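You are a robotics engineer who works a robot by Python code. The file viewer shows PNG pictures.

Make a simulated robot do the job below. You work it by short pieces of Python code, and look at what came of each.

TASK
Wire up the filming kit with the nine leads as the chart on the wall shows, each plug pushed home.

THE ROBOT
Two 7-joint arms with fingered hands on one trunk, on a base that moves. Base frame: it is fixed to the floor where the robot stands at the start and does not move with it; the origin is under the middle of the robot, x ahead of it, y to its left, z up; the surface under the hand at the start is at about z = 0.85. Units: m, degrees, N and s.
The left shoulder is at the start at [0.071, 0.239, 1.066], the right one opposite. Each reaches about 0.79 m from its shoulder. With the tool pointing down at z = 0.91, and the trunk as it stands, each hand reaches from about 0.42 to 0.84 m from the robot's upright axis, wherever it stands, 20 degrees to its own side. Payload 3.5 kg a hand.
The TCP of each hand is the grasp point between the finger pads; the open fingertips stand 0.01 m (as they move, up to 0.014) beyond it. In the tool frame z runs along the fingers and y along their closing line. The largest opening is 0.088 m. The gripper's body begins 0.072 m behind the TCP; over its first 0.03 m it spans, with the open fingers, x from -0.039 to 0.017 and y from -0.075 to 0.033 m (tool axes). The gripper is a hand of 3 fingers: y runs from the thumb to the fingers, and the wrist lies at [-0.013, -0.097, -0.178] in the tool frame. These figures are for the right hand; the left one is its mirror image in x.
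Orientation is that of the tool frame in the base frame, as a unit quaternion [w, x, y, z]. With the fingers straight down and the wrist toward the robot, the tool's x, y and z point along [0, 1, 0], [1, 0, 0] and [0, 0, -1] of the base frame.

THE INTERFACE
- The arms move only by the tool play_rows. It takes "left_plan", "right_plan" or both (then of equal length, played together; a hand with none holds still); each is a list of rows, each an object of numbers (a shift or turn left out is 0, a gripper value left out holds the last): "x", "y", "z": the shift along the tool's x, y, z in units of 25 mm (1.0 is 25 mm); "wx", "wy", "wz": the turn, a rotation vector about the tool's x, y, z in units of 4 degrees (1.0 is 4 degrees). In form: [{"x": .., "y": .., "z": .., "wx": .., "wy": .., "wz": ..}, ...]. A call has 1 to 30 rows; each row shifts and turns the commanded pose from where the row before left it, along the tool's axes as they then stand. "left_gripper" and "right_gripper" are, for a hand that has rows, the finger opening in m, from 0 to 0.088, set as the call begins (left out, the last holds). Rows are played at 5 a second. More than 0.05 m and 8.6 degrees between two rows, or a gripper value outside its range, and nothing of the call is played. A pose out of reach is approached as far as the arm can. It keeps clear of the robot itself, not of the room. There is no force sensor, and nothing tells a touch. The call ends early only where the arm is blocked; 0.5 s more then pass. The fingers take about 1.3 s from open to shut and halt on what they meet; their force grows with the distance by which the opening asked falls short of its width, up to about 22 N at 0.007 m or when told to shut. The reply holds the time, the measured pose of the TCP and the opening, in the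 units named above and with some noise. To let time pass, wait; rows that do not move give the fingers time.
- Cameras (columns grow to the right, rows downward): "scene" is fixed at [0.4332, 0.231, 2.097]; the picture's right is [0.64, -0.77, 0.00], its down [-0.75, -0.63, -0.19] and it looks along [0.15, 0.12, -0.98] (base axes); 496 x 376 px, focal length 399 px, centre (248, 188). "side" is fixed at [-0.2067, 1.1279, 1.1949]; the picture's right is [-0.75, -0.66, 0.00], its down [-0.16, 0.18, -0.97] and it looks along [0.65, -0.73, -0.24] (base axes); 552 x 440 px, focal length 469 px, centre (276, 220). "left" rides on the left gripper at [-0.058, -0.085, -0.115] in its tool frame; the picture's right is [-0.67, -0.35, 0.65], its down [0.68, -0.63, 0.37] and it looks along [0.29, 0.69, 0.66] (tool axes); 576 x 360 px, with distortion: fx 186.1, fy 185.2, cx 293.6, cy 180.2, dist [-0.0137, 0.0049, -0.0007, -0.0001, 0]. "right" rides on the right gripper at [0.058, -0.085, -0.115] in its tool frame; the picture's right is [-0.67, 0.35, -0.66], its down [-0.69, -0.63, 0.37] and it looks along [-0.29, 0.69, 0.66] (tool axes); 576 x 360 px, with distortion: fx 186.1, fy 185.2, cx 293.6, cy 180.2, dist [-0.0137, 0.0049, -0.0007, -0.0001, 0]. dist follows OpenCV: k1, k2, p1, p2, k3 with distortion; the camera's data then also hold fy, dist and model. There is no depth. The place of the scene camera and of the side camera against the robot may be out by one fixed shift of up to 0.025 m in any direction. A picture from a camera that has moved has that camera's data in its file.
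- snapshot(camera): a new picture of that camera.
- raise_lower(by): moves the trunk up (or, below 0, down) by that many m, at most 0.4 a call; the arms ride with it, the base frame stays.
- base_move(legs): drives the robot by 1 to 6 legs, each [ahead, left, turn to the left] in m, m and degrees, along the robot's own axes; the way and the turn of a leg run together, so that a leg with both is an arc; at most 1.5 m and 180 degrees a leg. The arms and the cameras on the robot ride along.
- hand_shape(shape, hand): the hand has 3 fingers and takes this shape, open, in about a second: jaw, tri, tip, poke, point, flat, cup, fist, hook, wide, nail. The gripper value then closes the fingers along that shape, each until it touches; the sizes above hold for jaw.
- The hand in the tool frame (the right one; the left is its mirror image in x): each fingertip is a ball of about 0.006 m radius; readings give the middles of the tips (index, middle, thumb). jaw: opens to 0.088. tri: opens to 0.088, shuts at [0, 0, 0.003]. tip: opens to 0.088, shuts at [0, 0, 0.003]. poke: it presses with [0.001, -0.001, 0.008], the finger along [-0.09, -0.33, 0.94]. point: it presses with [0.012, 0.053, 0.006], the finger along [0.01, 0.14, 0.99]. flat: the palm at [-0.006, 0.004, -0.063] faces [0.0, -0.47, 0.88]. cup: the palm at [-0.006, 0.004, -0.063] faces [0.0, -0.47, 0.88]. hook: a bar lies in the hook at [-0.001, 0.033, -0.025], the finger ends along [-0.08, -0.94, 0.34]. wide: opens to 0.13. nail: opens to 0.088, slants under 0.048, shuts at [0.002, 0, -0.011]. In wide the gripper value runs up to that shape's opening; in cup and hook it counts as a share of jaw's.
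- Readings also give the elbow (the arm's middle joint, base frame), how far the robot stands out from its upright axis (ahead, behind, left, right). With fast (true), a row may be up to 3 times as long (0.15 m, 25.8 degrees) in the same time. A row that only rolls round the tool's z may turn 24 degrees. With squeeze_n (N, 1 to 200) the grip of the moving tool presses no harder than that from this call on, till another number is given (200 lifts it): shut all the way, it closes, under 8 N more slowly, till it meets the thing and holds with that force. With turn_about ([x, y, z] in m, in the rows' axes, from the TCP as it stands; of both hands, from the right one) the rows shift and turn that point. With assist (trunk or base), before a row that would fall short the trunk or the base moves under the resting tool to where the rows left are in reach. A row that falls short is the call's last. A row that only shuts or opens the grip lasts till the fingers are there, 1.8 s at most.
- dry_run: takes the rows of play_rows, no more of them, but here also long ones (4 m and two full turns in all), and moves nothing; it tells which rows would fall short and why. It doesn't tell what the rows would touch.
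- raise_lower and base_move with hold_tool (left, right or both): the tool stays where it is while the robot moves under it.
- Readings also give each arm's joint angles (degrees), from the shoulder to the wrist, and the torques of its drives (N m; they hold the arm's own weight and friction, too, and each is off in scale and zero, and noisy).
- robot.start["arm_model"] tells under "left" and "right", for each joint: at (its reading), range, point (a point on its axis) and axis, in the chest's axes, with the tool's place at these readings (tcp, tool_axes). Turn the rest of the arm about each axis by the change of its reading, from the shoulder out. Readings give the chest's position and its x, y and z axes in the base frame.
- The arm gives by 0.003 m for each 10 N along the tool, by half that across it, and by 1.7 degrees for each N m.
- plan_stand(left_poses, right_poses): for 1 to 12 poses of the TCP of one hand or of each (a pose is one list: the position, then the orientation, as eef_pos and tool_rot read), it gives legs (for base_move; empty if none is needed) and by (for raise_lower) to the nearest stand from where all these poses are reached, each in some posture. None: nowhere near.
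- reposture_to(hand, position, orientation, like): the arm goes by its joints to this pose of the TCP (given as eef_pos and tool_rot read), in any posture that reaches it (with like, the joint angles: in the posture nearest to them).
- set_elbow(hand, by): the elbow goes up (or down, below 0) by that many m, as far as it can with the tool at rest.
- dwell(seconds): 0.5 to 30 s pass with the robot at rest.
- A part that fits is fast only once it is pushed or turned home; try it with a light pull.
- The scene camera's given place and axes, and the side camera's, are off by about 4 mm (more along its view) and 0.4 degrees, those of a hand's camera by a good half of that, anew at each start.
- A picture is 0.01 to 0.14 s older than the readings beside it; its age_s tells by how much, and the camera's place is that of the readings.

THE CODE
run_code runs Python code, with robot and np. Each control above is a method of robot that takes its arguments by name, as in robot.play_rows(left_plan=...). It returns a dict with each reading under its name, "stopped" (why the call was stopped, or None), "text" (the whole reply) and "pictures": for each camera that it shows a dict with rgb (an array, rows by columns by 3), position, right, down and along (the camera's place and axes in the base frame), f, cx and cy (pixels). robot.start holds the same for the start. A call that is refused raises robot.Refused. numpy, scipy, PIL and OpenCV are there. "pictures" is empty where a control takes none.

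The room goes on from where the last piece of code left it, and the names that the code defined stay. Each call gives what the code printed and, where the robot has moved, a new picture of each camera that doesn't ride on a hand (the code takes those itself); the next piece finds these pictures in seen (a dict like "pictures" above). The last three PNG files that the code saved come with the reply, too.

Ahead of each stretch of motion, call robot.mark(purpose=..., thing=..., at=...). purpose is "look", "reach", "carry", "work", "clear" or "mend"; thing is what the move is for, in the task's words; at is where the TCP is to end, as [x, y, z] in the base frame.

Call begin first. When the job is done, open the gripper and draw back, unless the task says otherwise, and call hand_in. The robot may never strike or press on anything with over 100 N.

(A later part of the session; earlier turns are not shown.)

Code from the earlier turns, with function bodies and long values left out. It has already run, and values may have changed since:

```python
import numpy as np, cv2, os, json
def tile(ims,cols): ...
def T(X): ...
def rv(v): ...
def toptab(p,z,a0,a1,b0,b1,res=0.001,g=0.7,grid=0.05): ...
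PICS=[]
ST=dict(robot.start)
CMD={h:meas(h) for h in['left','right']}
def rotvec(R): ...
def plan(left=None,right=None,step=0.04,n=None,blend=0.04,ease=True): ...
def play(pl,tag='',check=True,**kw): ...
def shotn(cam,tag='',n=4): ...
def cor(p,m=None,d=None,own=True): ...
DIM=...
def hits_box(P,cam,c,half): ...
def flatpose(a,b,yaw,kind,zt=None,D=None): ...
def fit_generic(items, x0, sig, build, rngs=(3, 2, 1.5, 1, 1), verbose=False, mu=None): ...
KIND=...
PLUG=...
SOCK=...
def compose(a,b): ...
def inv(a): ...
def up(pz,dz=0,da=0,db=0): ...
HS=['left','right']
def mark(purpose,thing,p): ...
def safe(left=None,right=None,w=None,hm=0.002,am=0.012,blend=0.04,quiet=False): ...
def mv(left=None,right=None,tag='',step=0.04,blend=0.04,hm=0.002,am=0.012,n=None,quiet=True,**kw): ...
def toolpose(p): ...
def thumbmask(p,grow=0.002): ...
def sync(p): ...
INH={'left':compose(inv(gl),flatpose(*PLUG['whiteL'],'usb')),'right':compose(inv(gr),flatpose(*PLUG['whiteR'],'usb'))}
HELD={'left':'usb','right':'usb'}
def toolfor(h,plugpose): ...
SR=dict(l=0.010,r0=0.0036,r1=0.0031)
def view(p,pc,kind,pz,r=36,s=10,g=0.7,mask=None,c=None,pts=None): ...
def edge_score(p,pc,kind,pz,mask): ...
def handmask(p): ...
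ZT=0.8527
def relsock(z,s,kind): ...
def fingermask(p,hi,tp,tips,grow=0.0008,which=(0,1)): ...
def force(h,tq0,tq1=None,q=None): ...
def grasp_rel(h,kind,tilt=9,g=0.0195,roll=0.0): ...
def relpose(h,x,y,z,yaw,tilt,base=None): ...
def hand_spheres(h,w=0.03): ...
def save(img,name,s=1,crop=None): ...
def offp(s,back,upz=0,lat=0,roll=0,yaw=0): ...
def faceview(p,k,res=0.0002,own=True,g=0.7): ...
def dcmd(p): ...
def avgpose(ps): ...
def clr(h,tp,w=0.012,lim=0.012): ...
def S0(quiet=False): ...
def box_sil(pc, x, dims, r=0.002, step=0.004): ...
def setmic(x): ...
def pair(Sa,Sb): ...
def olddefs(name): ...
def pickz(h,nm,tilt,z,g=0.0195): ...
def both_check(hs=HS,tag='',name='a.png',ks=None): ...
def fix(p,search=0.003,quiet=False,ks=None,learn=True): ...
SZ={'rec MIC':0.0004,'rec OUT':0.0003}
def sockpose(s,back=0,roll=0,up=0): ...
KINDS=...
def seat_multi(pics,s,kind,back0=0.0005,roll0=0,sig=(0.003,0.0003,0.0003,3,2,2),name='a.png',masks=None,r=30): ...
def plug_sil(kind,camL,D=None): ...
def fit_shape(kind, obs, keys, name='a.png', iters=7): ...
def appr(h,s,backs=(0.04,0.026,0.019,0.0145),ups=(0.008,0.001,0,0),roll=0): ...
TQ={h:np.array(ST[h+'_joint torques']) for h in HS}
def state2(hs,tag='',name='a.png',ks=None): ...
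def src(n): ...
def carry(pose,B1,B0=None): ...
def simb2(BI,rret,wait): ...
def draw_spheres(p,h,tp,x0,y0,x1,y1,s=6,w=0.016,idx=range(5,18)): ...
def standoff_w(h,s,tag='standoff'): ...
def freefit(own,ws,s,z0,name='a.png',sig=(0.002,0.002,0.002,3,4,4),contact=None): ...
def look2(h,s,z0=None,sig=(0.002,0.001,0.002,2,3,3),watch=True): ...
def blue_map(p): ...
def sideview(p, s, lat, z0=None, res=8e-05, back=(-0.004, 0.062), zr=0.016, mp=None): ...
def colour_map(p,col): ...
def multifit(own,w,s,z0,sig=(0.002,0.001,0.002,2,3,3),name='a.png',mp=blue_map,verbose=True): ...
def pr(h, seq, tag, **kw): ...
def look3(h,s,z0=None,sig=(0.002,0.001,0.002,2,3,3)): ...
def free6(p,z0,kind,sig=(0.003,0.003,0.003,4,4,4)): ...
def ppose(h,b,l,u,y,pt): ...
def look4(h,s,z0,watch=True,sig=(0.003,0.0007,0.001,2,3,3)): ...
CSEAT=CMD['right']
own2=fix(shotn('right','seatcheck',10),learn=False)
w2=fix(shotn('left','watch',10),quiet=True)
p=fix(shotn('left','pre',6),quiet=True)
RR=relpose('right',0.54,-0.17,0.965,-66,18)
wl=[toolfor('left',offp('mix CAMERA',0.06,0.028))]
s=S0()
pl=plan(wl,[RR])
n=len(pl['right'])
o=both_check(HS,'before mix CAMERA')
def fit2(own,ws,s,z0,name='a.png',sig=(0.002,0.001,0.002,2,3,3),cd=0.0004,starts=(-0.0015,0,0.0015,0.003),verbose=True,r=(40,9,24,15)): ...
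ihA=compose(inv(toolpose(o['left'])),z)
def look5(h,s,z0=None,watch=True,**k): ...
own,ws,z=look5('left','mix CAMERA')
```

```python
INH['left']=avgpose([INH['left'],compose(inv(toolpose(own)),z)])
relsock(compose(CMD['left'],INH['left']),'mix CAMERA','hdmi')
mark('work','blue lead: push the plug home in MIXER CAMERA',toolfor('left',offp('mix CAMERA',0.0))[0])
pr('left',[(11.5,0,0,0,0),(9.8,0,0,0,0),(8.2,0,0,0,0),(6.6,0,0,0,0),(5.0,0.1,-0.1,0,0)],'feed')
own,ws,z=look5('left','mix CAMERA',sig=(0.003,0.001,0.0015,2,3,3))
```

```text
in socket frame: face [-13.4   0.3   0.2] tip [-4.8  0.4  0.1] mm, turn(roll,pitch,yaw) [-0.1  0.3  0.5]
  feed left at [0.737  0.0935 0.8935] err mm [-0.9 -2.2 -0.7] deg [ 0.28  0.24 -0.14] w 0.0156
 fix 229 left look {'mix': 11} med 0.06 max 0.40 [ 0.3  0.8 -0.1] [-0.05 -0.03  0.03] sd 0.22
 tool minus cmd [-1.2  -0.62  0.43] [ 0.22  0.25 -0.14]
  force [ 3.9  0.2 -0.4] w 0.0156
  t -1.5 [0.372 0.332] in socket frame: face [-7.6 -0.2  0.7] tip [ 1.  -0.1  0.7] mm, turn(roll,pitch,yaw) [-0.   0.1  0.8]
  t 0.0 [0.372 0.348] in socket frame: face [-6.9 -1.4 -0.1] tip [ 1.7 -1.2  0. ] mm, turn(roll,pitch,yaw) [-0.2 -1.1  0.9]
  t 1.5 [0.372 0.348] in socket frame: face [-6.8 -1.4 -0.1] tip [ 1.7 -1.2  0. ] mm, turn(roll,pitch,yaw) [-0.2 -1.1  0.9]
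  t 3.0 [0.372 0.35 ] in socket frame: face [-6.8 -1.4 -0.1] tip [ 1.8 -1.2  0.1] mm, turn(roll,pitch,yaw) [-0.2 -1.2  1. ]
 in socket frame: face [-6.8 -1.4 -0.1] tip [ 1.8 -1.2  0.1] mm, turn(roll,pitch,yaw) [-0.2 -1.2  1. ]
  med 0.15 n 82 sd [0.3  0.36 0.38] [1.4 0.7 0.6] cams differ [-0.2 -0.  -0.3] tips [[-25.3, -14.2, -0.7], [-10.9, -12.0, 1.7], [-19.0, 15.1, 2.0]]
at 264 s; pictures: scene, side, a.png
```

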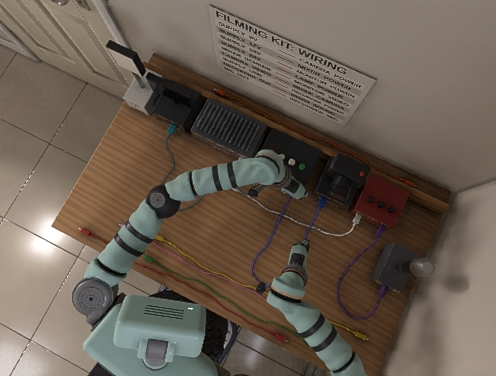

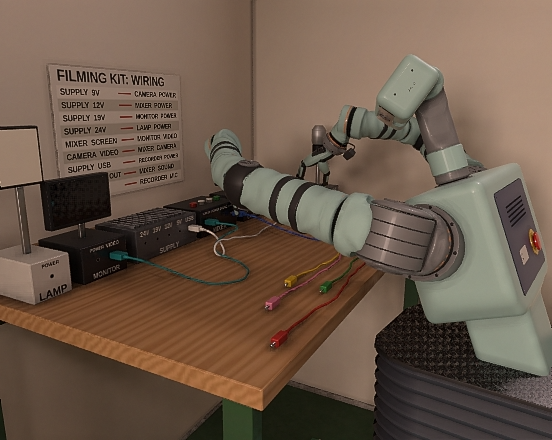

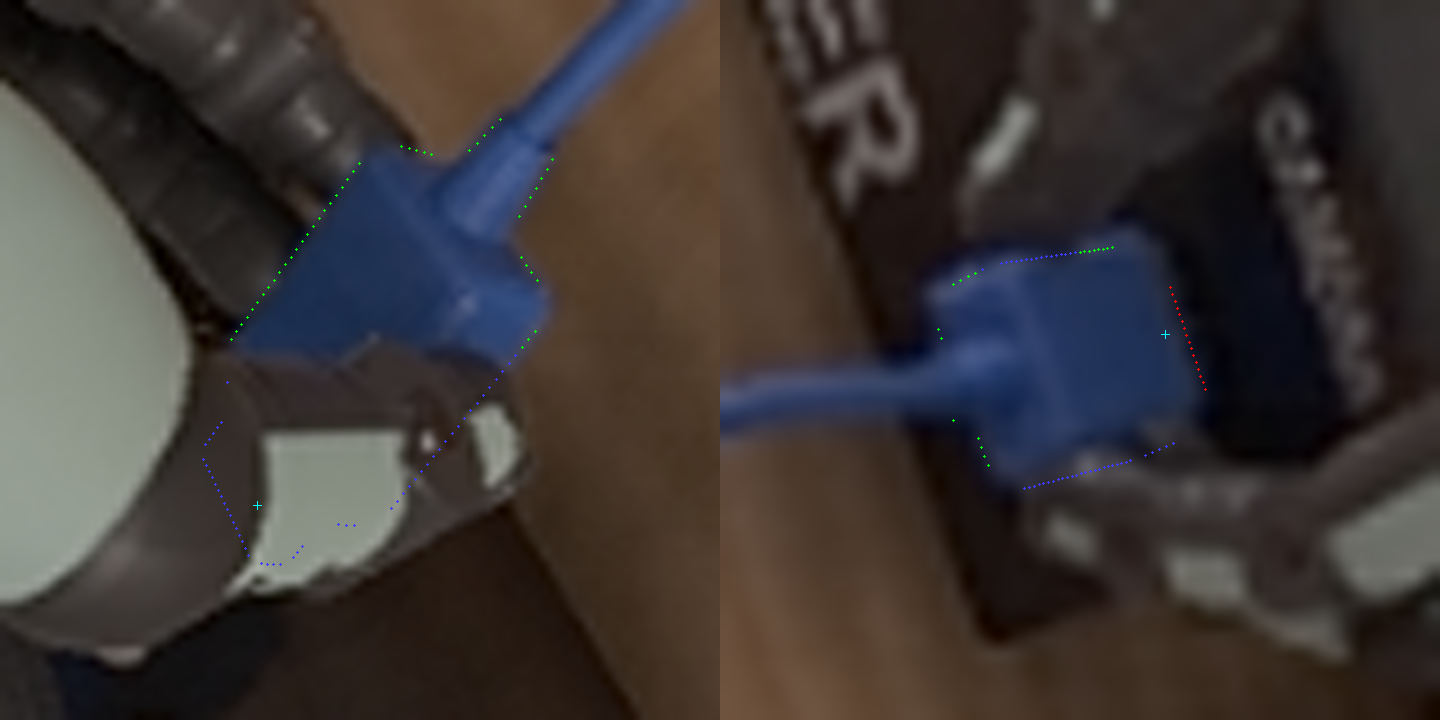

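```python
pr('left',[(3.5,0.4,-0.3,0,0),(2.0,0.6,-0.6,-0.3,0),(0.5,0.8,-0.9,-0.5,0)],'push',squeeze_n=17,left_gripper=0.0)
own,ws,z=look5('left','mix CAMERA',z0=sockpose('mix CAMERA',0.005),sig=(0.003,0.0007,0.0007,2,3,3),starts=(-0.001,0.001))
```

```text
push left at [0.7388 0.0941 0.8937] err mm [-3.6 -2.5  0.3] deg [0.18 0.26 0.24] w 0.0147
 fix 231 left look {'mix': 11} med 0.07 max 0.38 [-0.5  1.2  0.6] [-0.08 -0.01  0.02] sd 0.22
 tool minus cmd [-2.96 -2.25  0.71] [0.15 0.24 0.2 ]
  force [ 8.5  1.5 -0.7] w 0.0147
  t -1.0 [0.371 0.328] in socket frame: face [-5.3 -0.5  0. ] tip [3.3 0.1 0.2] mm, turn(roll,pitch,yaw) [-1.  -1.2  4.1]
  t 1.0 [0.371 0.328] in socket frame: face [-5.3 -0.5  0.1] tip [3.3 0.1 0.2] mm, turn(roll,pitch,yaw) [-1.  -1.1  4. ]
 in socket frame: face [-5.3 -0.5  0. ] tip [3.3 0.1 0.2] mm, turn(roll,pitch,yaw) [-1.  -1.2  4.1]
  med 0.09 n 75 sd [0.28 0.33 0.34] [1.4 0.8 0.7] cams differ [-0.3  0.1 -0.5] tips [[-25.1, -13.4, -1.9], [-10.5, -13.1, 0.8], [-18.6, 13.9, 0.9]]
at 265 s; pictures: scene, side, a.png
```

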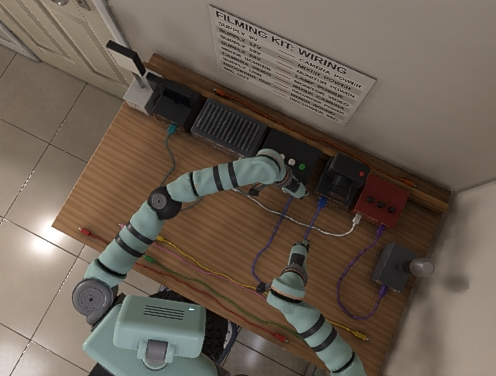

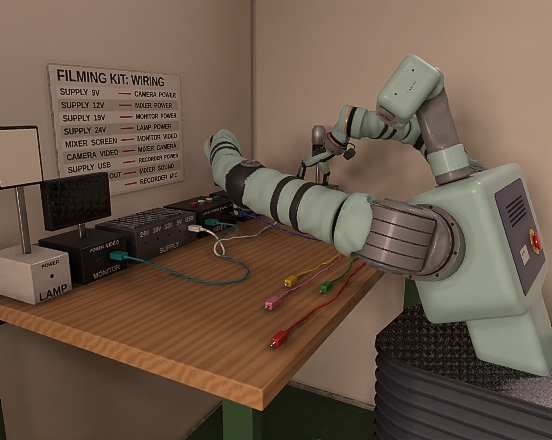

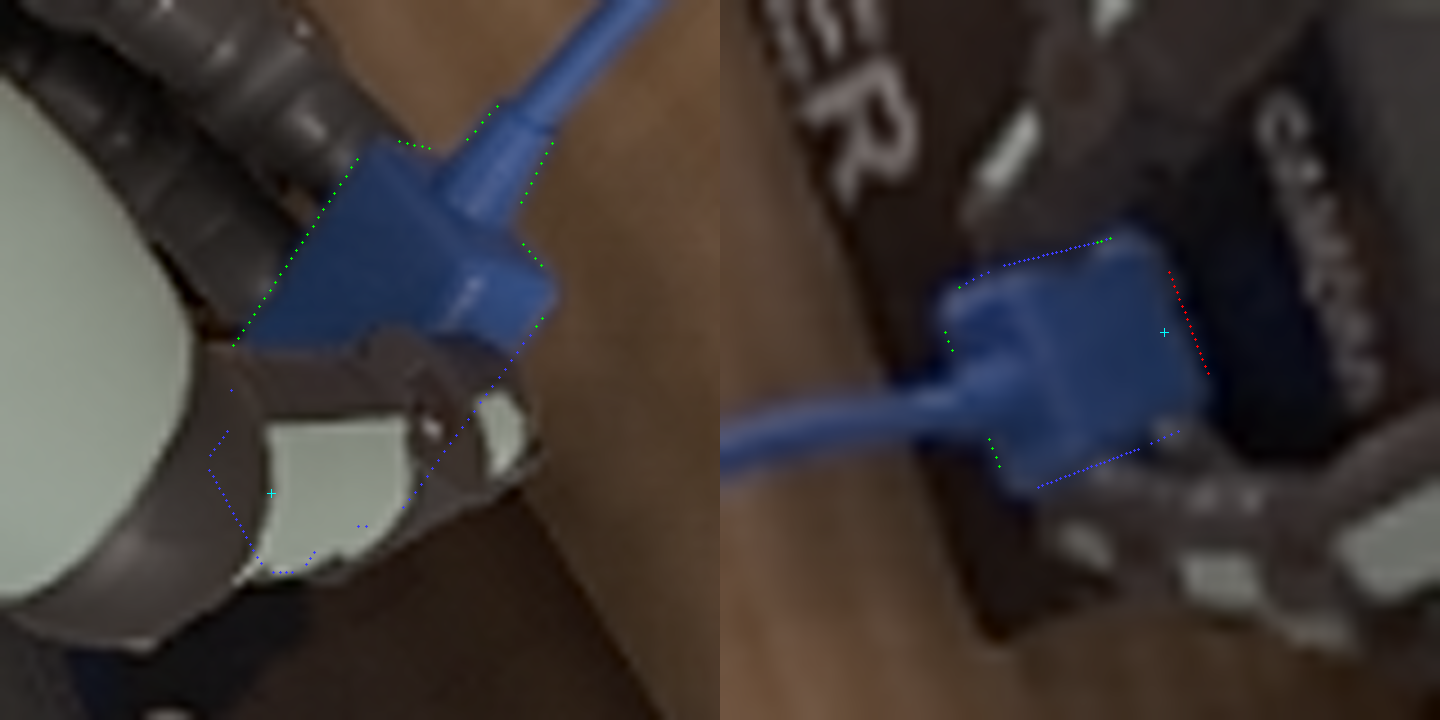

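```python
pr('left',[(-1.5,2.2,-1.1,-1,0),(-4.0,3.0,-1.4,-1.3,0),(-6.5,3.5,-1.7,-1.5,0),(-8.5,3.8,-1.9,-1.5,0)],'push')
own,ws,z=look5('left','mix CAMERA',z0=sockpose('mix CAMERA',0.001),sig=(0.003,0.0005,0.0005,2,3,3),starts=(-0.001,0.001)); print(clr('left',toolpose(own),0.016,0.008))
```

```text
push left at [0.7466 0.0968 0.8953] err mm [-4.8 -3.2  2.9] deg [ 0.24  0.5  -0.26] w 0.0151
 fix 233 left look {'mix': 9} med 0.08 max 0.51 [-0.9  1.1 -0. ] [ 0.01 -0.02  0.  ] sd 0.24
 tool minus cmd [-5.26 -2.52  2.67] [ 0.17  0.3  -0.18]
  force [16.9  3.2 -1.4] w 0.0151
  t -1.0 [0.373 0.236] in socket frame: face [-0.4  0.2  0.2] tip [ 8.2 -0.   0.1] mm, turn(roll,pitch,yaw) [-1.   0.8 -1.5]
  t 1.0 [0.374 0.337] in socket frame: face [-0.3  0.   0.1] tip [ 8.3 -0.2  0.1] mm, turn(roll,pitch,yaw) [-0.8  0.3 -1.3]
 in socket frame: face [-0.3  0.   0.1] tip [ 8.3 -0.2  0.1] mm, turn(roll,pitch,yaw) [-0.8  0.3 -1.3]
  med 0.18 n 80 sd [0.26 0.29 0.29] [1.3 0.9 0.8] cams differ [-0.2  0.1 -0.2] tips [[-23.3, -12.7, -2.0], [-8.0, -12.7, 1.3], [-17.9, 14.7, 1.3]]
[('mid', 'mix', 3.3), ('mid2', 'mix', 2.8), ('mid3', 'mix', 6.7)]
at 266 s; pictures: scene, side, a.png
```

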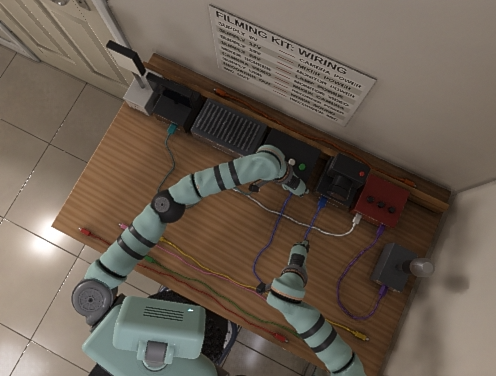

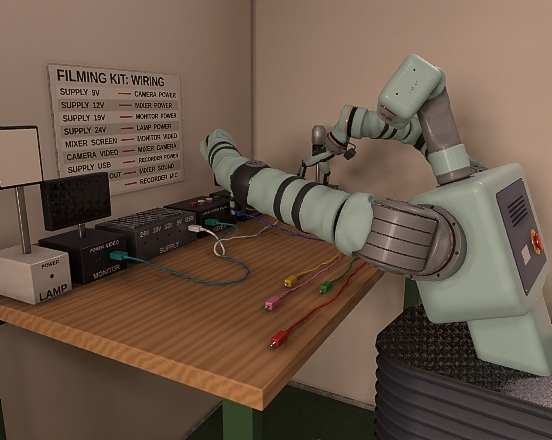

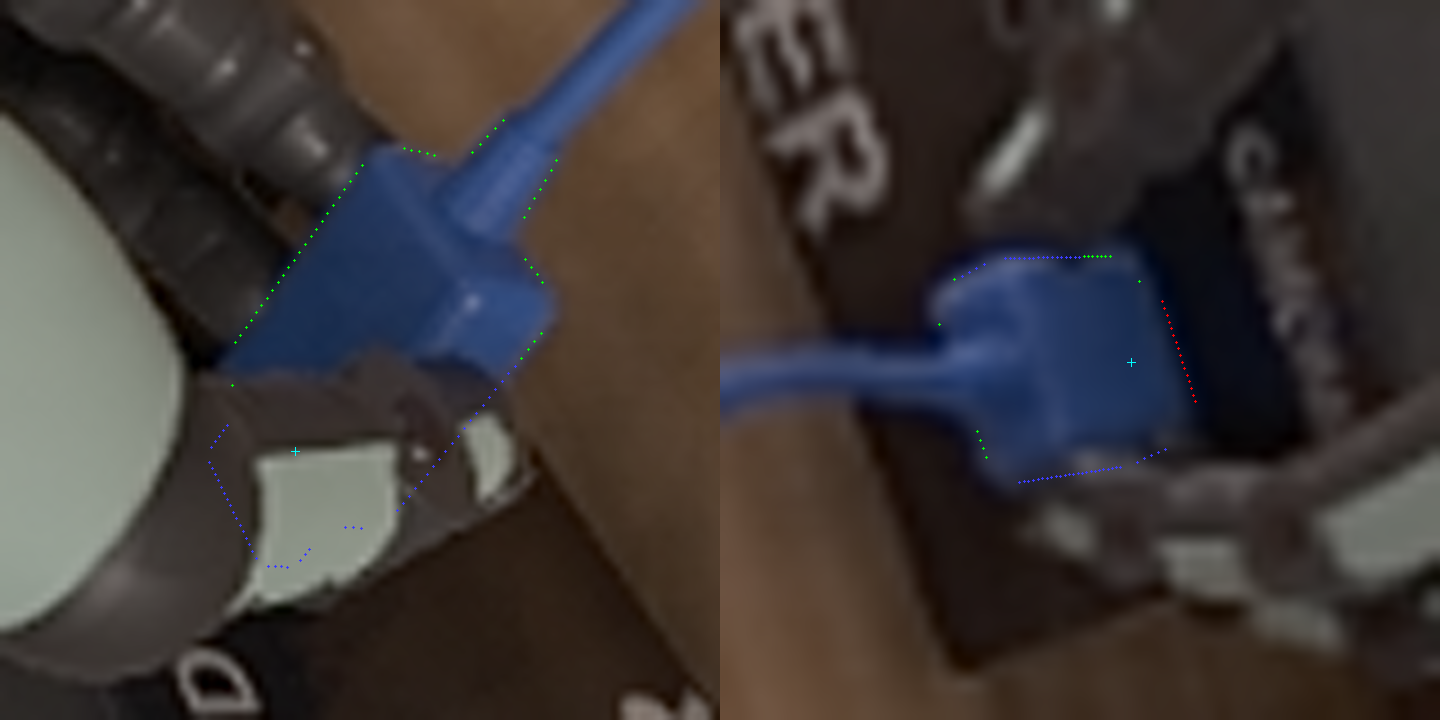

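```python
pr('left',[(-5,2.2,-1.0,-1,0),(-1.8,0.7,-0.3,-0.5,0)],'ease')
print(force('left',TQ['left']))
pr('left',[(-0.4,0.2,0,-0.3,0),(1.0,-0.2,0.2,0,0),(2.0,-0.4,0.3,0,0)],'pull',squeeze_n=2,left_gripper=0.0)
own,ws,z=look5('left','mix CAMERA',z0=sockpose('mix CAMERA',0.0),sig=(0.003,0.0005,0.0005,2,3,3),starts=(-0.001,0.001))
sc=shotn('scene','',4); save(toptab(sc,ZT+0.003,0.3,0.98,-0.37,0.73,0.001),'b.png')
```

```text
ease left at [0.7442 0.0969 0.8942] err mm [-0.4  0.4  0.2] deg [ 0.34  0.36 -0.1 ] w 0.015
[ 3.3  0.2 -2.3]
  pull left at [0.7413 0.095  0.8939] err mm [ 0.4 -0.2 -0.7] deg [ 0.35  0.   -0.02] w 0.0164
 fix 235 left look {'mix': 12} med 0.07 max 0.43 [0.4 1.6 0.2] [-0.03 -0.05  0.03] sd 0.21
 tool minus cmd [0.22 0.47 0.19] [ 0.24 -0.08  0.01]
  force [-2.3 -0.7 -0.7] w 0.0164
  t -1.0 [0.37  0.352] in socket frame: face [-0.8  0.   0.6] tip [ 7.8 -0.4  0.5] mm, turn(roll,pitch,yaw) [-1.6  0.8 -2.4]
  t 1.0 [0.37  0.352] in socket frame: face [-0.8  0.   0.6] tip [ 7.8 -0.4  0.5] mm, turn(roll,pitch,yaw) [-1.6  0.8 -2.4]
 in socket frame: face [-0.8  0.   0.6] tip [ 7.8 -0.4  0.5] mm, turn(roll,pitch,yaw) [-1.6  0.8 -2.4]
  med 0.14 n 82 sd [0.29 0.28 0.29] [1.4 0.8 0.7] cams differ [-0.2  0.4 -0.2] tips [[-25.4, -15.5, -1.8], [-11.7, -14.5, 0.3], [-20.0, 15.1, 0.1]]
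at 268 s; pictures: scene, side, a.png, b.png
```

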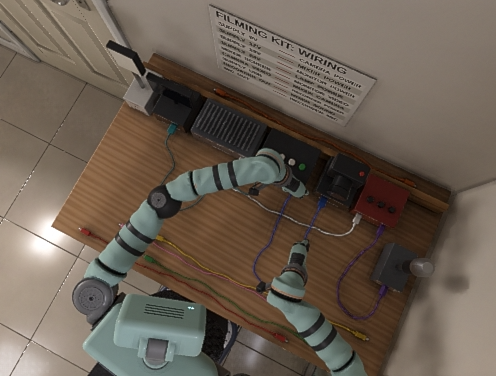

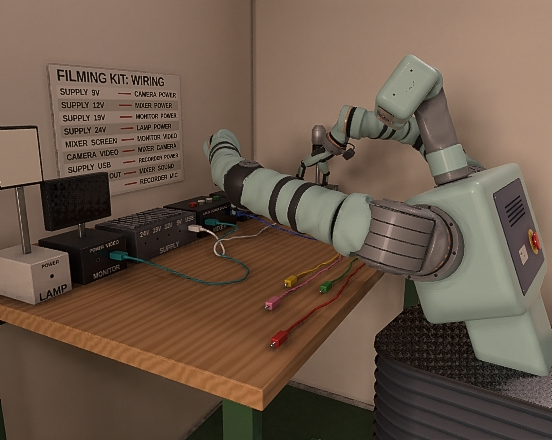

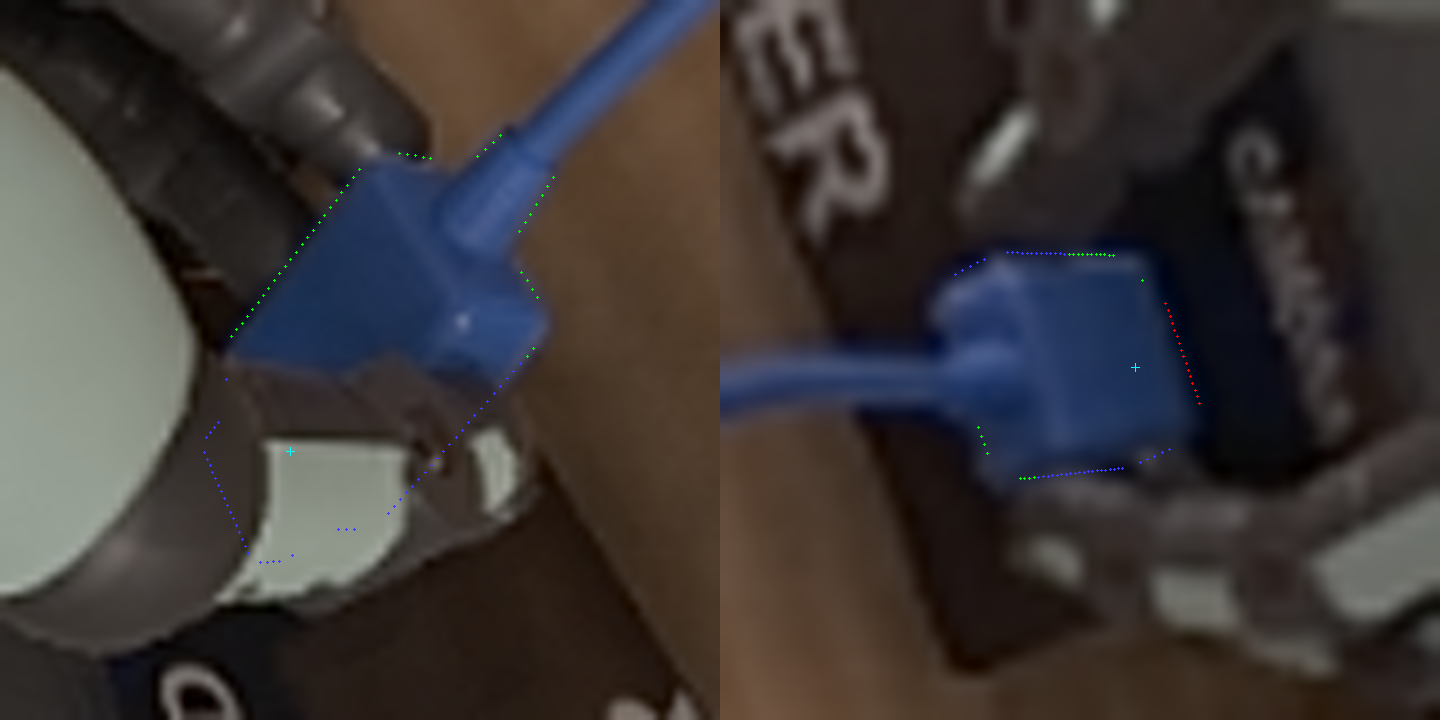

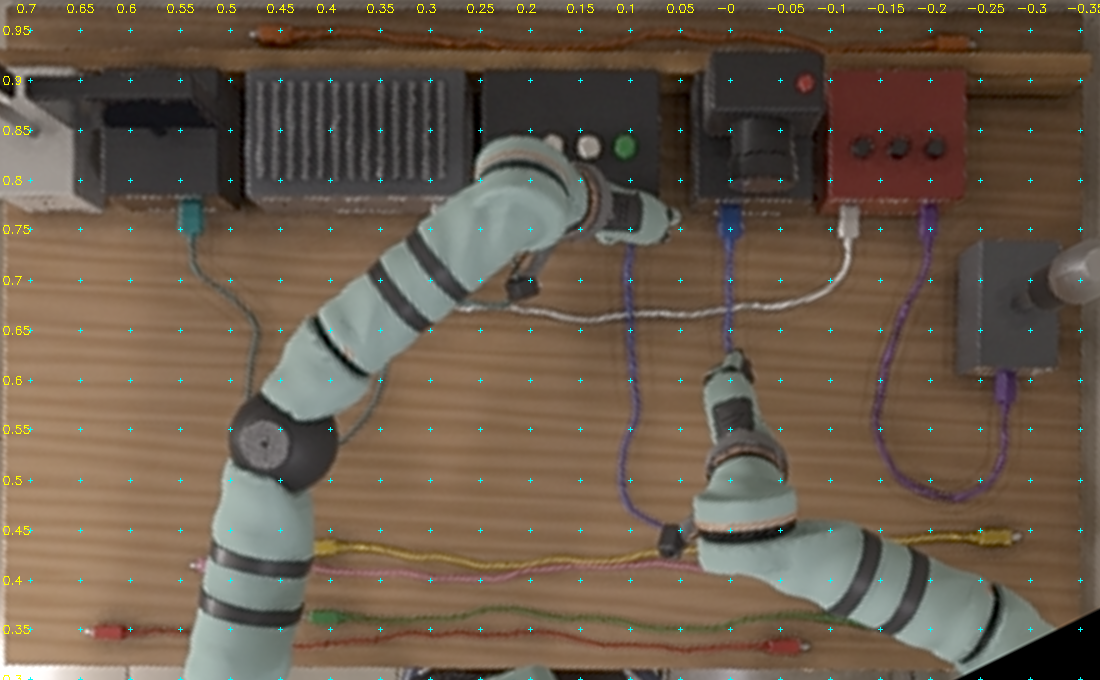

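```python
print([(p['id'],p['cam'],p['tag']) for p in PICS[155:166]])
x=fit_shape('dc',[(PICS[160],PLUG['pinkL']),(PICS[161],PLUG['pinkR']),(PICS[158],PLUG['yellowL']),(PICS[157],PLUG['yellowL']),(PICS[163],PLUG['pinkR'])],['L','Wd','H','rr','sr','srk','tr'])
print(x)
def simpair(lead,sL,sR,BS,BI,drag,tL=10,tR=10,rpos=None,quiet=False,s=None):
    kind=KIND[lead]; s=s or S0(quiet); s.go(*BS)
    hl=pickz('left',lead+'L',tL,0.875); pr_=list(PLUG[lead+'R']); pr_[1]+=drag
    gR=compose(flatpose(*(rpos or pr_),kind),grasp_rel('right',kind,tR))
    s.move([up(hl,0.03),hl,pickz('left',lead+'L',tL,0.861)],None if drag else [up(gR,0.04),gR],'pickL',w=0.024)
    if drag:
        s.move([up(s.t['left'],0.02),up(s.t['left'],0.02,0,drag)],[up(gR,0.05)],'drag',w=0.012); s.move(None,[gR],'pickR',w=0.024)
    iL=inv(grasp_rel('left',kind,tL)); iR=inv(grasp_rel('right',kind,tR)); pre=lambda ih,sk,back,u:compose(offp(sk,back,u),inv(ih))
    s.move([up(s.t['left'],0.04,0,-0.02),carry(pre(iL,sL,0.06,0.03),BI,BS)],[up(s.t['right'],0.05),carry(pre(iR,sR,0.06,0.03),BI,BS)],'lift',w=0.012)
    s.go(*BI)
    s.move([pre(iL,sL,0.03,0.005),pre(iL,sL,-0.003,0)],[pre(iR,sR,0.03,0.005),pre(iR,sR,-0.003,0)],'ins'); return s
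s=S0(); s.w['left']=0.03
RL=relpose('left',0.55,0.14,0.97,70,11)
s.move([up(CMD['left'],0.025,-0.012),up(CMD['left'],0.06,-0.07),RL],None,'retreat')
simpair('yellow','sup 12V','mix POWER',(-0.095,0.27,0),(0.056,0.265,0),0.2,s=s)
```

```text
[(155, 'left', 'after teal'), (156, 'right', 'after teal'), (157, 'left', 'hover blueL'), (158, 'left', 'down'), (159, 'left', 'closed'), (160, 'left', 'dragged'), (161, 'right', 'dragged'), (162, 'scene', ''), (163, 'right', 'down'), (164, 'right', 'closed'), (165, 'left', 'at cam')]
dc {'L': 29.23, 'Wd': 13.16, 'H': 10.46, 'rr': 2.17, 'sr': 3.52, 'srk': 86.94, 'tr': 2.74} sd [ 0.51  0.1   0.55  0.35  0.05 19.98  0.09] med 0.13 dz [ 0.   0.2  0.1 -0.3  0.1]
[[  0.4169   0.5221  90.0784]
 [  0.4149  -0.1751 -90.0639]
 [  0.4333   0.4187  90.4071]
 [  0.4333   0.4193  91.2962]
 [  0.4157  -0.1782 -90.2293]]
retreat | arms apart 58
   l lim 25(j1) q4 49 sv 0.056 hand 17 mid2/mix arm 76 flange/mixbtn q [145  74 -96 117 111 -84  77] el [0.44 0.6  1.15]
base[-0.095  0.27   0.    -0.078] | arms apart 171
   l lim 25(j1) q4 117 sv 0.111 hand 130 idx3/table arm 106 shoulder/table q [145  74 -96 117 111 -84  77] el [0.23 0.68 1.15]
   r lim 21(j4) q4 123 sv 0.102 hand 124 idx3/table arm 71 elbow/rwall q [ 125   78  -71  123  110 -101   76] el [ 0.24 -0.17  1.1 ]
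pickL | arms apart 132
   l lim 18(j4) q4 119 sv 0.108 hand 22 idx3/table arm 91 flange/table q [ 142   63 -108  126   99  -89  119] el [0.27 0.64 1.15]
drag | arms apart 147
   l lim 13(j4) q4 125 sv 0.100 hand 38 idx3/table arm 108 flange/table q [ 139  103 -109  129   94  -81   80] el [0.13 0.78 1.09]
   r lim 18(j4) q4 124 sv 0.092 hand 72 idx3/table arm 68 elbow/rwall q [113 101 -75 124 103 -92  81] el [ 0.15 -0.23  1.07]
pickR | arms apart 332
   r lim 17(j4) q4 125 sv 0.091 hand 22 idx3/table arm 66 elbow/rwall q [107 100 -78 127  93 -85  84] el [ 0.15 -0.24  1.06]
lift | arms apart 94
   l lim 16(j4) q4 83 sv 0.082 hand 59 idx3/table arm 128 flange/table q [123  62 -84  83 148 -71 -31] el [0.3  0.65 1.08]
   r lim 18(j4) q4 82 sv 0.090 hand 41 idx3/table arm 67 elbow/rwall q [109  59 -62  82 138 -84 -21] el [ 0.31 -0.11  1.03]
base[ 0.056  0.265  0.    -0.078] | arms apart 94
   l lim 16(j5) q4 83 sv 0.085 hand 64 mid2/sup arm 106 shoulder/table q [123  62 -84  83 148 -71 -31] el [0.45 0.64 1.08]
   r lim 26(j5) q4 82 sv 0.090 hand 65 mid2/mix arm 89 ua3/table q [109  59 -62  82 138 -84 -21] el [ 0.46 -0.11  1.03]
ins | arms apart 94
   l lim 13(j5) q4 61 sv 0.067 hand -0 mid3/sup arm 41 wrist/screen q [118  51 -83  61 151 -77 -40] el [0.48 0.6  1.05]
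   r lim 25(j5) q4 61 sv 0.071 hand 1 mid3/mix arm 52 fa1/lens q [109  49 -62  61 139 -87 -32] el [ 0.49 -0.07  1.01]
at 268 s; pictures: a.png
```

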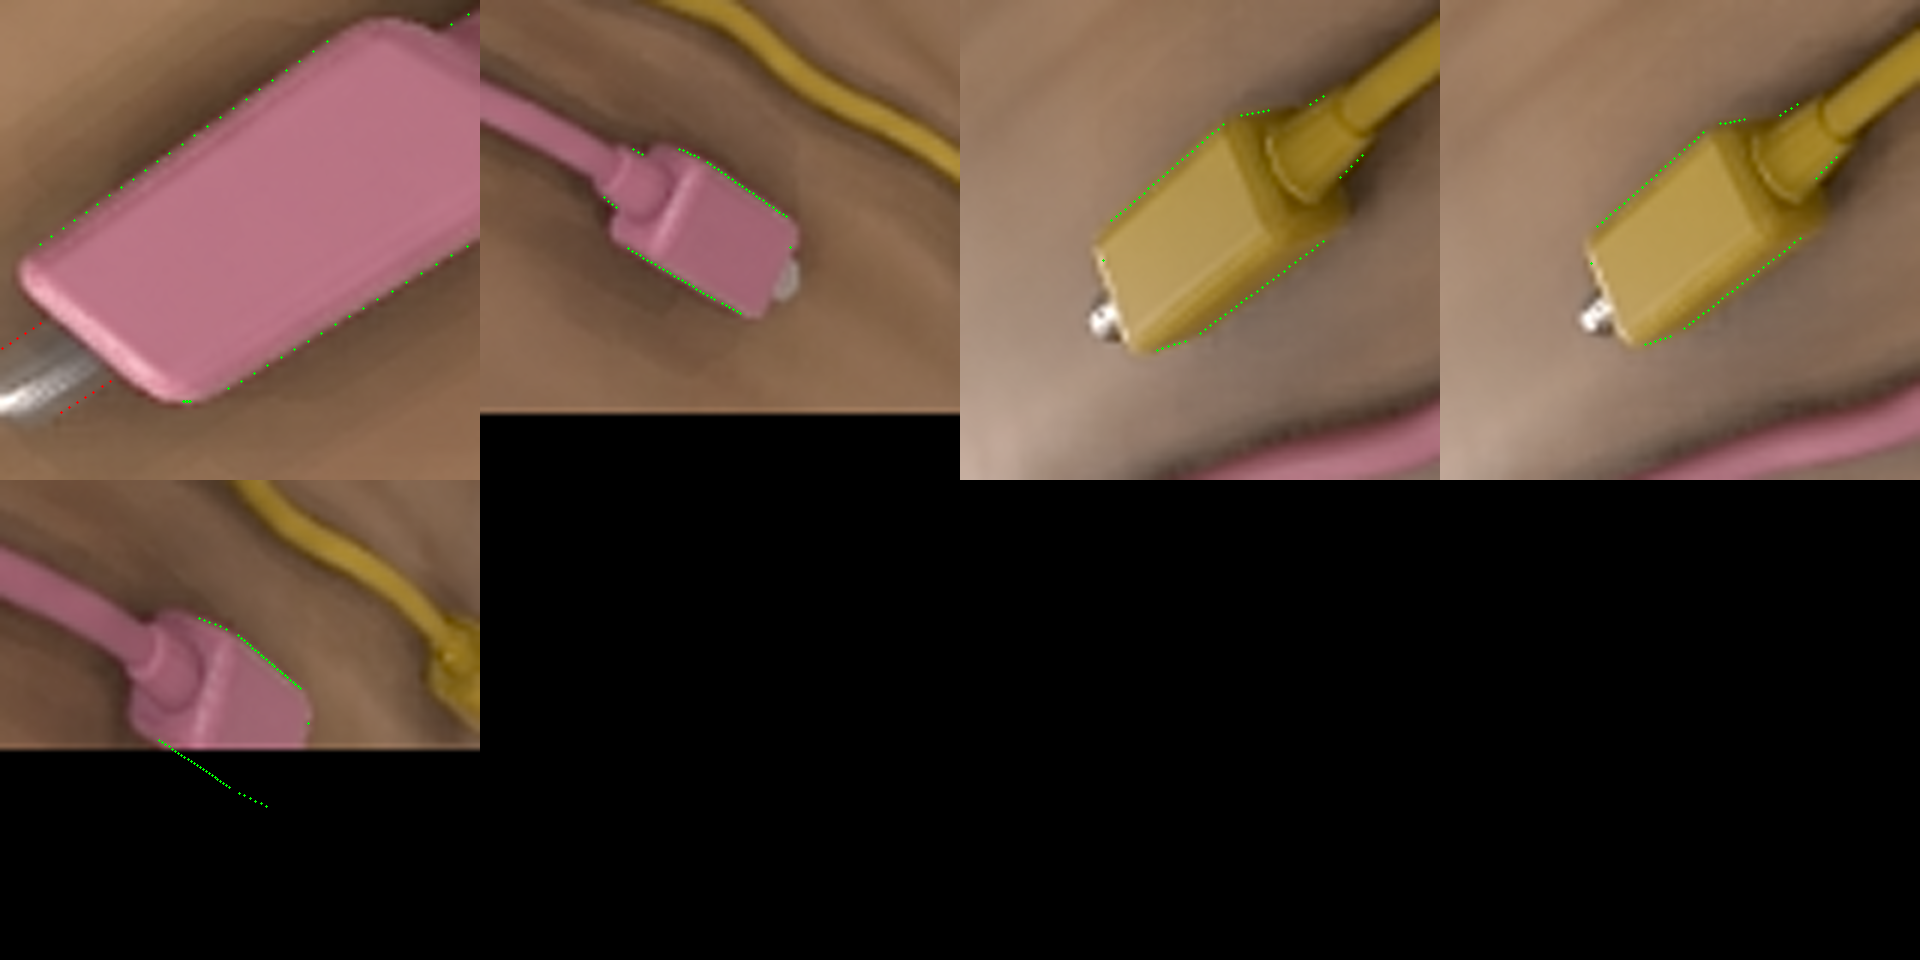

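```python
src('box_sil'); src('hits_box'); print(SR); src('edge_score')
```

```text
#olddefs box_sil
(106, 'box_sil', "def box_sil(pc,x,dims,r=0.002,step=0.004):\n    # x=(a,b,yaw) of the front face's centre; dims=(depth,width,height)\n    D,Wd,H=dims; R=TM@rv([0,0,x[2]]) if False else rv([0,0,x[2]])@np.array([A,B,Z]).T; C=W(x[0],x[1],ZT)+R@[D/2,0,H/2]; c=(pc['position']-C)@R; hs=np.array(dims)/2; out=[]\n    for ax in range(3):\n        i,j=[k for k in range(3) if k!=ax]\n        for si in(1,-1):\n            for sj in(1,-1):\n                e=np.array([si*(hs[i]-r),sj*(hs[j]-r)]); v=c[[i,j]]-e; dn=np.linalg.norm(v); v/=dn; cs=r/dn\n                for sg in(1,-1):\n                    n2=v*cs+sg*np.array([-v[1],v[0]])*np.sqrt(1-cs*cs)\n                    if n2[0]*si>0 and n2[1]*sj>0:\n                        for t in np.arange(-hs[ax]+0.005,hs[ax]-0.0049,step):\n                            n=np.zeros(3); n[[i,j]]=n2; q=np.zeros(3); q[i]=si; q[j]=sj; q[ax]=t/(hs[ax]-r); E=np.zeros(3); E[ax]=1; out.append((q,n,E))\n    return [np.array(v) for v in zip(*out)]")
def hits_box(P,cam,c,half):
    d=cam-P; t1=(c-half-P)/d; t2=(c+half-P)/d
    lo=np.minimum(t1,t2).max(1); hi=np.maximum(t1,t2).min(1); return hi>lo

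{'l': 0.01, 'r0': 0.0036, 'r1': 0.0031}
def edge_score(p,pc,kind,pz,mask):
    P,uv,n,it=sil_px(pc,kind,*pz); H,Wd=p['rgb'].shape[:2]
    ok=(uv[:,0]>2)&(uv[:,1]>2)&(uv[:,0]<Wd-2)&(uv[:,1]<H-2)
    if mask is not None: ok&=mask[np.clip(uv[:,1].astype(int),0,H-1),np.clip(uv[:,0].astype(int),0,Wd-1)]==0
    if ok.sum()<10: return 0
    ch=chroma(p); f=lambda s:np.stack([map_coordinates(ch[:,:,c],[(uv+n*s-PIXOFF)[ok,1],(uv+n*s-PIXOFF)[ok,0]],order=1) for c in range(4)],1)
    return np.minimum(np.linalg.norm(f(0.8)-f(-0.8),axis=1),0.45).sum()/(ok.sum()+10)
at 268 s; pictures: none, as the robot has not moved
```

```python
for d_ in olddefs('box_sil')[:-1]: print(d_[0]); print(d_[2])
```

```text
18
(c, half, r, cam, step=0.0015, skipx=None)
at 268 s; pictures: none, as the robot has not moved
```

```python
_plug_sil_old=plug_sil
def near_axis(P,cam,x0,x1,r):
    # does the sight line to P pass within r of the x axis between x0 and x1
    xs=np.linspace(x0,x1,14); Q=np.c_[xs,np.zeros((14,2))]; d=P-cam; d/=np.linalg.norm(d,axis=1)[:,None]; v=Q-cam
    return (np.linalg.norm(v[None]-(d@v.T)[...,None]*d[:,None],axis=2)<r).any(1)
def plug_sil(kind,camL,D=None):
    D=D or DIM[kind]
    if 'tr' not in D or D['tl']>0.02: return _plug_sil_old(kind,camL,D)
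    cb=np.array([-D['L']/2,0,0]); hb=np.array([D['L'],D['Wd'],D['H']])/2; ex_=np.array([1.,0,0]); rr=D.get('rr',0.0022); body=box_sil(cb,hb,rr,camL,0.001); tip=[]; sr=[]
    th=np.arange(20)*np.pi/10; cs,sn=np.cos(th)[:,None],np.sin(th)[:,None]
    def ring(p):
        v=camL-p; v=v/np.linalg.norm(v); e1=np.cross(v,ex_); e1/=np.linalg.norm(e1); e2=np.cross(v,e1); n=cs*e1+sn*e2; return n,np.cross(n,v)
    for sg in[(a,b,c) for a in(-1,1) for b in(-1,1) for c in(-1,1)]:
        p=cb+(hb-rr)*sg; n,e=ring(p)
        for i in np.nonzero((n*sg>0.02).all(1))[0]: body.append((p+n[i]*rr,n[i],e[i]))
    tr=D['tr']; ts=np.arange(0.0006,D['tl']-tr,0.0007); Pt=np.c_[ts,np.zeros((len(ts),2))]; nt=np.cross(ex_,camL-Pt); nt/=np.linalg.norm(nt,axis=1)[:,None]
    tip=[(p+s*n*tr,s*n,ex_) for p,n in zip(Pt,nt) for s in(-1,1)]; p=np.array([D['tl']-tr,0,0]); n,e=ring(p); tip+=[(p+n[i]*tr,n[i],e[i]) for i in np.nonzero(n[:,0]>0.05)[0]]
    ts=np.arange(0.001,SR['l']-0.0005,0.0008); Ps=np.c_[-D['L']-ts,np.zeros((len(ts),2))]; ns=np.cross(ex_,camL-Ps); ns/=np.linalg.norm(ns,axis=1)[:,None]
    sr=[(p+s*n*(D.get('sr',0.0033)+D.get('srk',0)*(0.005-t)),s*n,ex_) for p,n,t in zip(Ps,ns,ts) for s in(-1,1)]
    Pb=np.array([b[0] for b in body]); ok=~near_axis(Pb,camL,-D['L']-0.009,-D['L']-0.002,0.0043)&~near_axis(Pb,camL,-D['L']-0.03,-D['L']-0.009,0.0032)
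    if not D.get('notip'): ok&=~near_axis(Pb,camL,0.002,D['tl']-tr,tr+0.0006)
    oks=~hits_box(np.array([b[0] for b in sr]),camL,cb,hb+0.0002); al=[b for b,o in zip(body,ok) if o]+[b for b,o in zip(sr,oks) if o]; nb=len(al)
    if not D.get('notip') and D['tl']>0.004: al+=[b for b,o in zip(tip,~hits_box(np.array([b[0] for b in tip]),camL,cb,hb+0.0002)) if o]
    return np.array([b[0] for b in al]),np.array([b[1] for b in al]),np.array([b[2] for b in al]),np.arange(len(al))>=nb
DIM['dc'].update(L=0.0297,H=0.0108,rr=0.0023)
x=fit_shape('dc',[(PICS[160],x[0]),(PICS[161],x[1]),(PICS[158],x[2]),(PICS[157],x[3])],['L','Wd','H','rr','sr','srk','tl'])
print(x)
```

```text
dc {'L': 29.96, 'Wd': 13.06, 'H': 11.47, 'rr': 2.56, 'sr': 3.5, 'srk': 78.41, 'tl': 9.05} sd [ 0.24  0.07  0.3   0.2   0.04 18.48  0.18] med 0.16 dz [ 0.   0.4 -0.1 -0.4]
[[  0.4168   0.5223  90.1277]
 [  0.4149  -0.1748 -90.1323]
 [  0.4332   0.4184  90.3545]
 [  0.4331   0.4181  91.333 ]]
at 268 s; pictures: a.png
```

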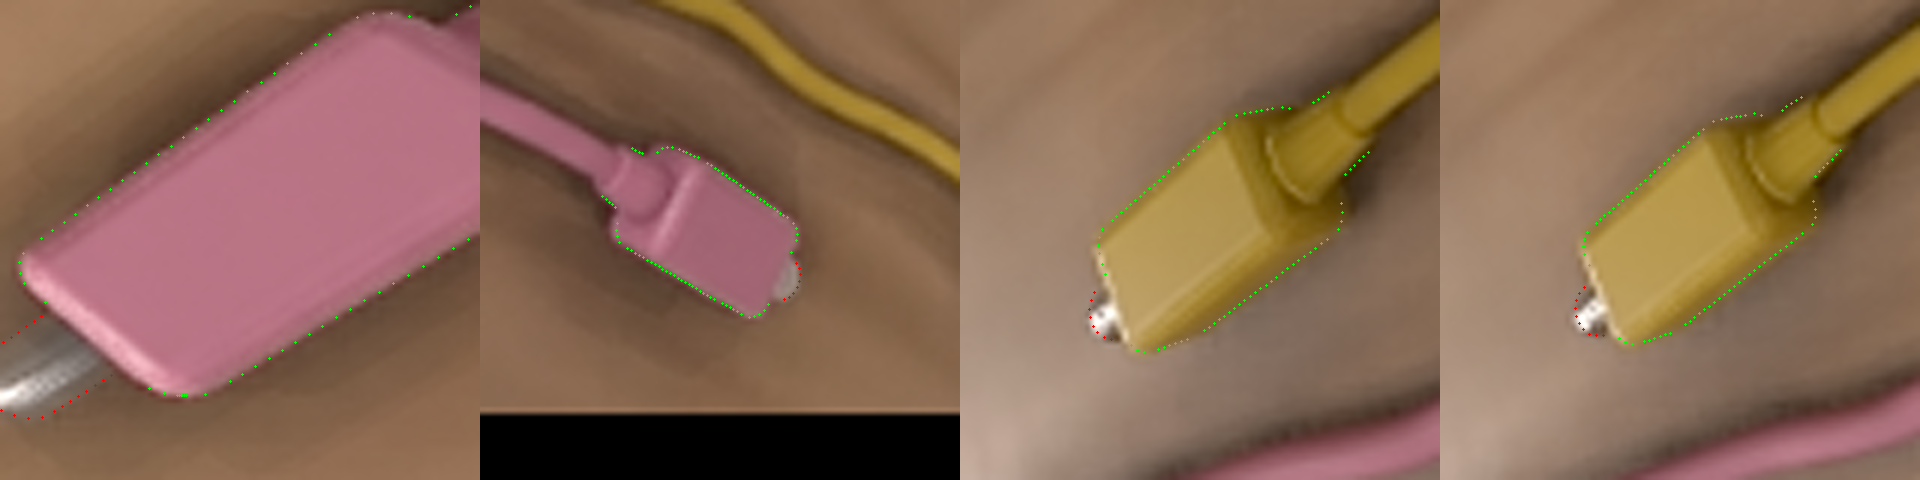

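```python
DIM['dc'].update(H=0.011,rr=0.0021)
x=fit_shape('dc',[(PICS[160],x[0]),(PICS[161],x[1]),(PICS[158],x[2]),(PICS[157],x[3])],['L','Wd','rr','sr','srk'],name='b.png')
PLUG['pinkL']=list(x[0]); PLUG['pinkR']=list(x[1]); PLUG['yellowL']=list(x[2])
sync(own); HELD['left']=None
mark('clear','blue lead at MIXER CAMERA',RL[0])
wp=[up(CMD['left'],0.025,-0.012),up(CMD['left'],0.06,-0.06,0.03),RL]
safe(wp,None,{'left':0.03},hm=0.001)
pl=plan(wp,None); pl['left']=[CMD['left']]+pl['left']
play(pl,'retreat',squeeze_n=14,left_gripper=0.030)
o=both_check(HS,'after blue')
seat_multi([o['right']],'mix CAMERA','hdmi',name=None); seat_multi([o['right']],'cam VIDEO','hdmi',name=None); seat_multi([o['right']],'mix SCREEN','hdmi',name=None)
save(np.hstack([faceview(o['right'],'mix',0.0002),faceview(o['left'],'mix',0.0002)]),'c.png')
```

```text
dc {'L': 29.98, 'Wd': 13.1, 'rr': 2.45, 'sr': 3.51, 'srk': 81.46} sd [ 0.19  0.06  0.14  0.04 18.49] med 0.15 dz [-0.1  0.4 -0.  -0.3]
check | arms apart 82
   l lim 26(j1) q4 49 sv 0.056 hand 17 mid2/mix arm 76 flange/mixbtn q [144  74 -94 117 111 -85  78] el [0.44 0.6  1.15]
  retreat left at [0.6207 0.3022 0.9697] err mm [-0.9  1.4 -0.3] deg [ 0.12  0.17 -0.04] w 0.0295
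 fix 238 left after blue {'mix': 21, 'sup': 1, 'mon': 14, 'cam': 5} med 0.18 max 0.52 [-2.2 -1.8 -0.2] [0.12 0.   0.14] sd 0.30
 tool minus cmd [-2.29 -0.66 -0.59] [0.23 0.17 0.19]
 fix 239 right after blue {'mic': 4, 'mix': 21, 'cam': 4} med 0.12 max 0.40 [-1.2 -0.4 -1.2] [ 0.06 -0.1   0.05] sd 0.30
 tool minus cmd [-1.02  1.05 -2.14] [-0.14 -0.28 -0.35]
 in socket frame: face [2.7 0.2 0.3] tip [11.2 -0.2  0.2] mm, turn(roll,pitch,yaw) [-0.1  0.5 -2.7]
  med 0.32 n 79 sd 0.86
 in socket frame: face [ 0.9 -0.1  0.2] tip [9.5 0.2 0.1] mm, turn(roll,pitch,yaw) [-1.2  0.1  2. ]
  med 0.36 n 79 sd 0.86
 in socket frame: face [1.7 0.  0.2] tip [10.3 -0.1  0.3] mm, turn(roll,pitch,yaw) [ 8.9 -1.1 -0.6]
  med 0.26 n 82 sd 0.67
at 273 s; pictures: scene, side, b.png, a.png, c.png
```

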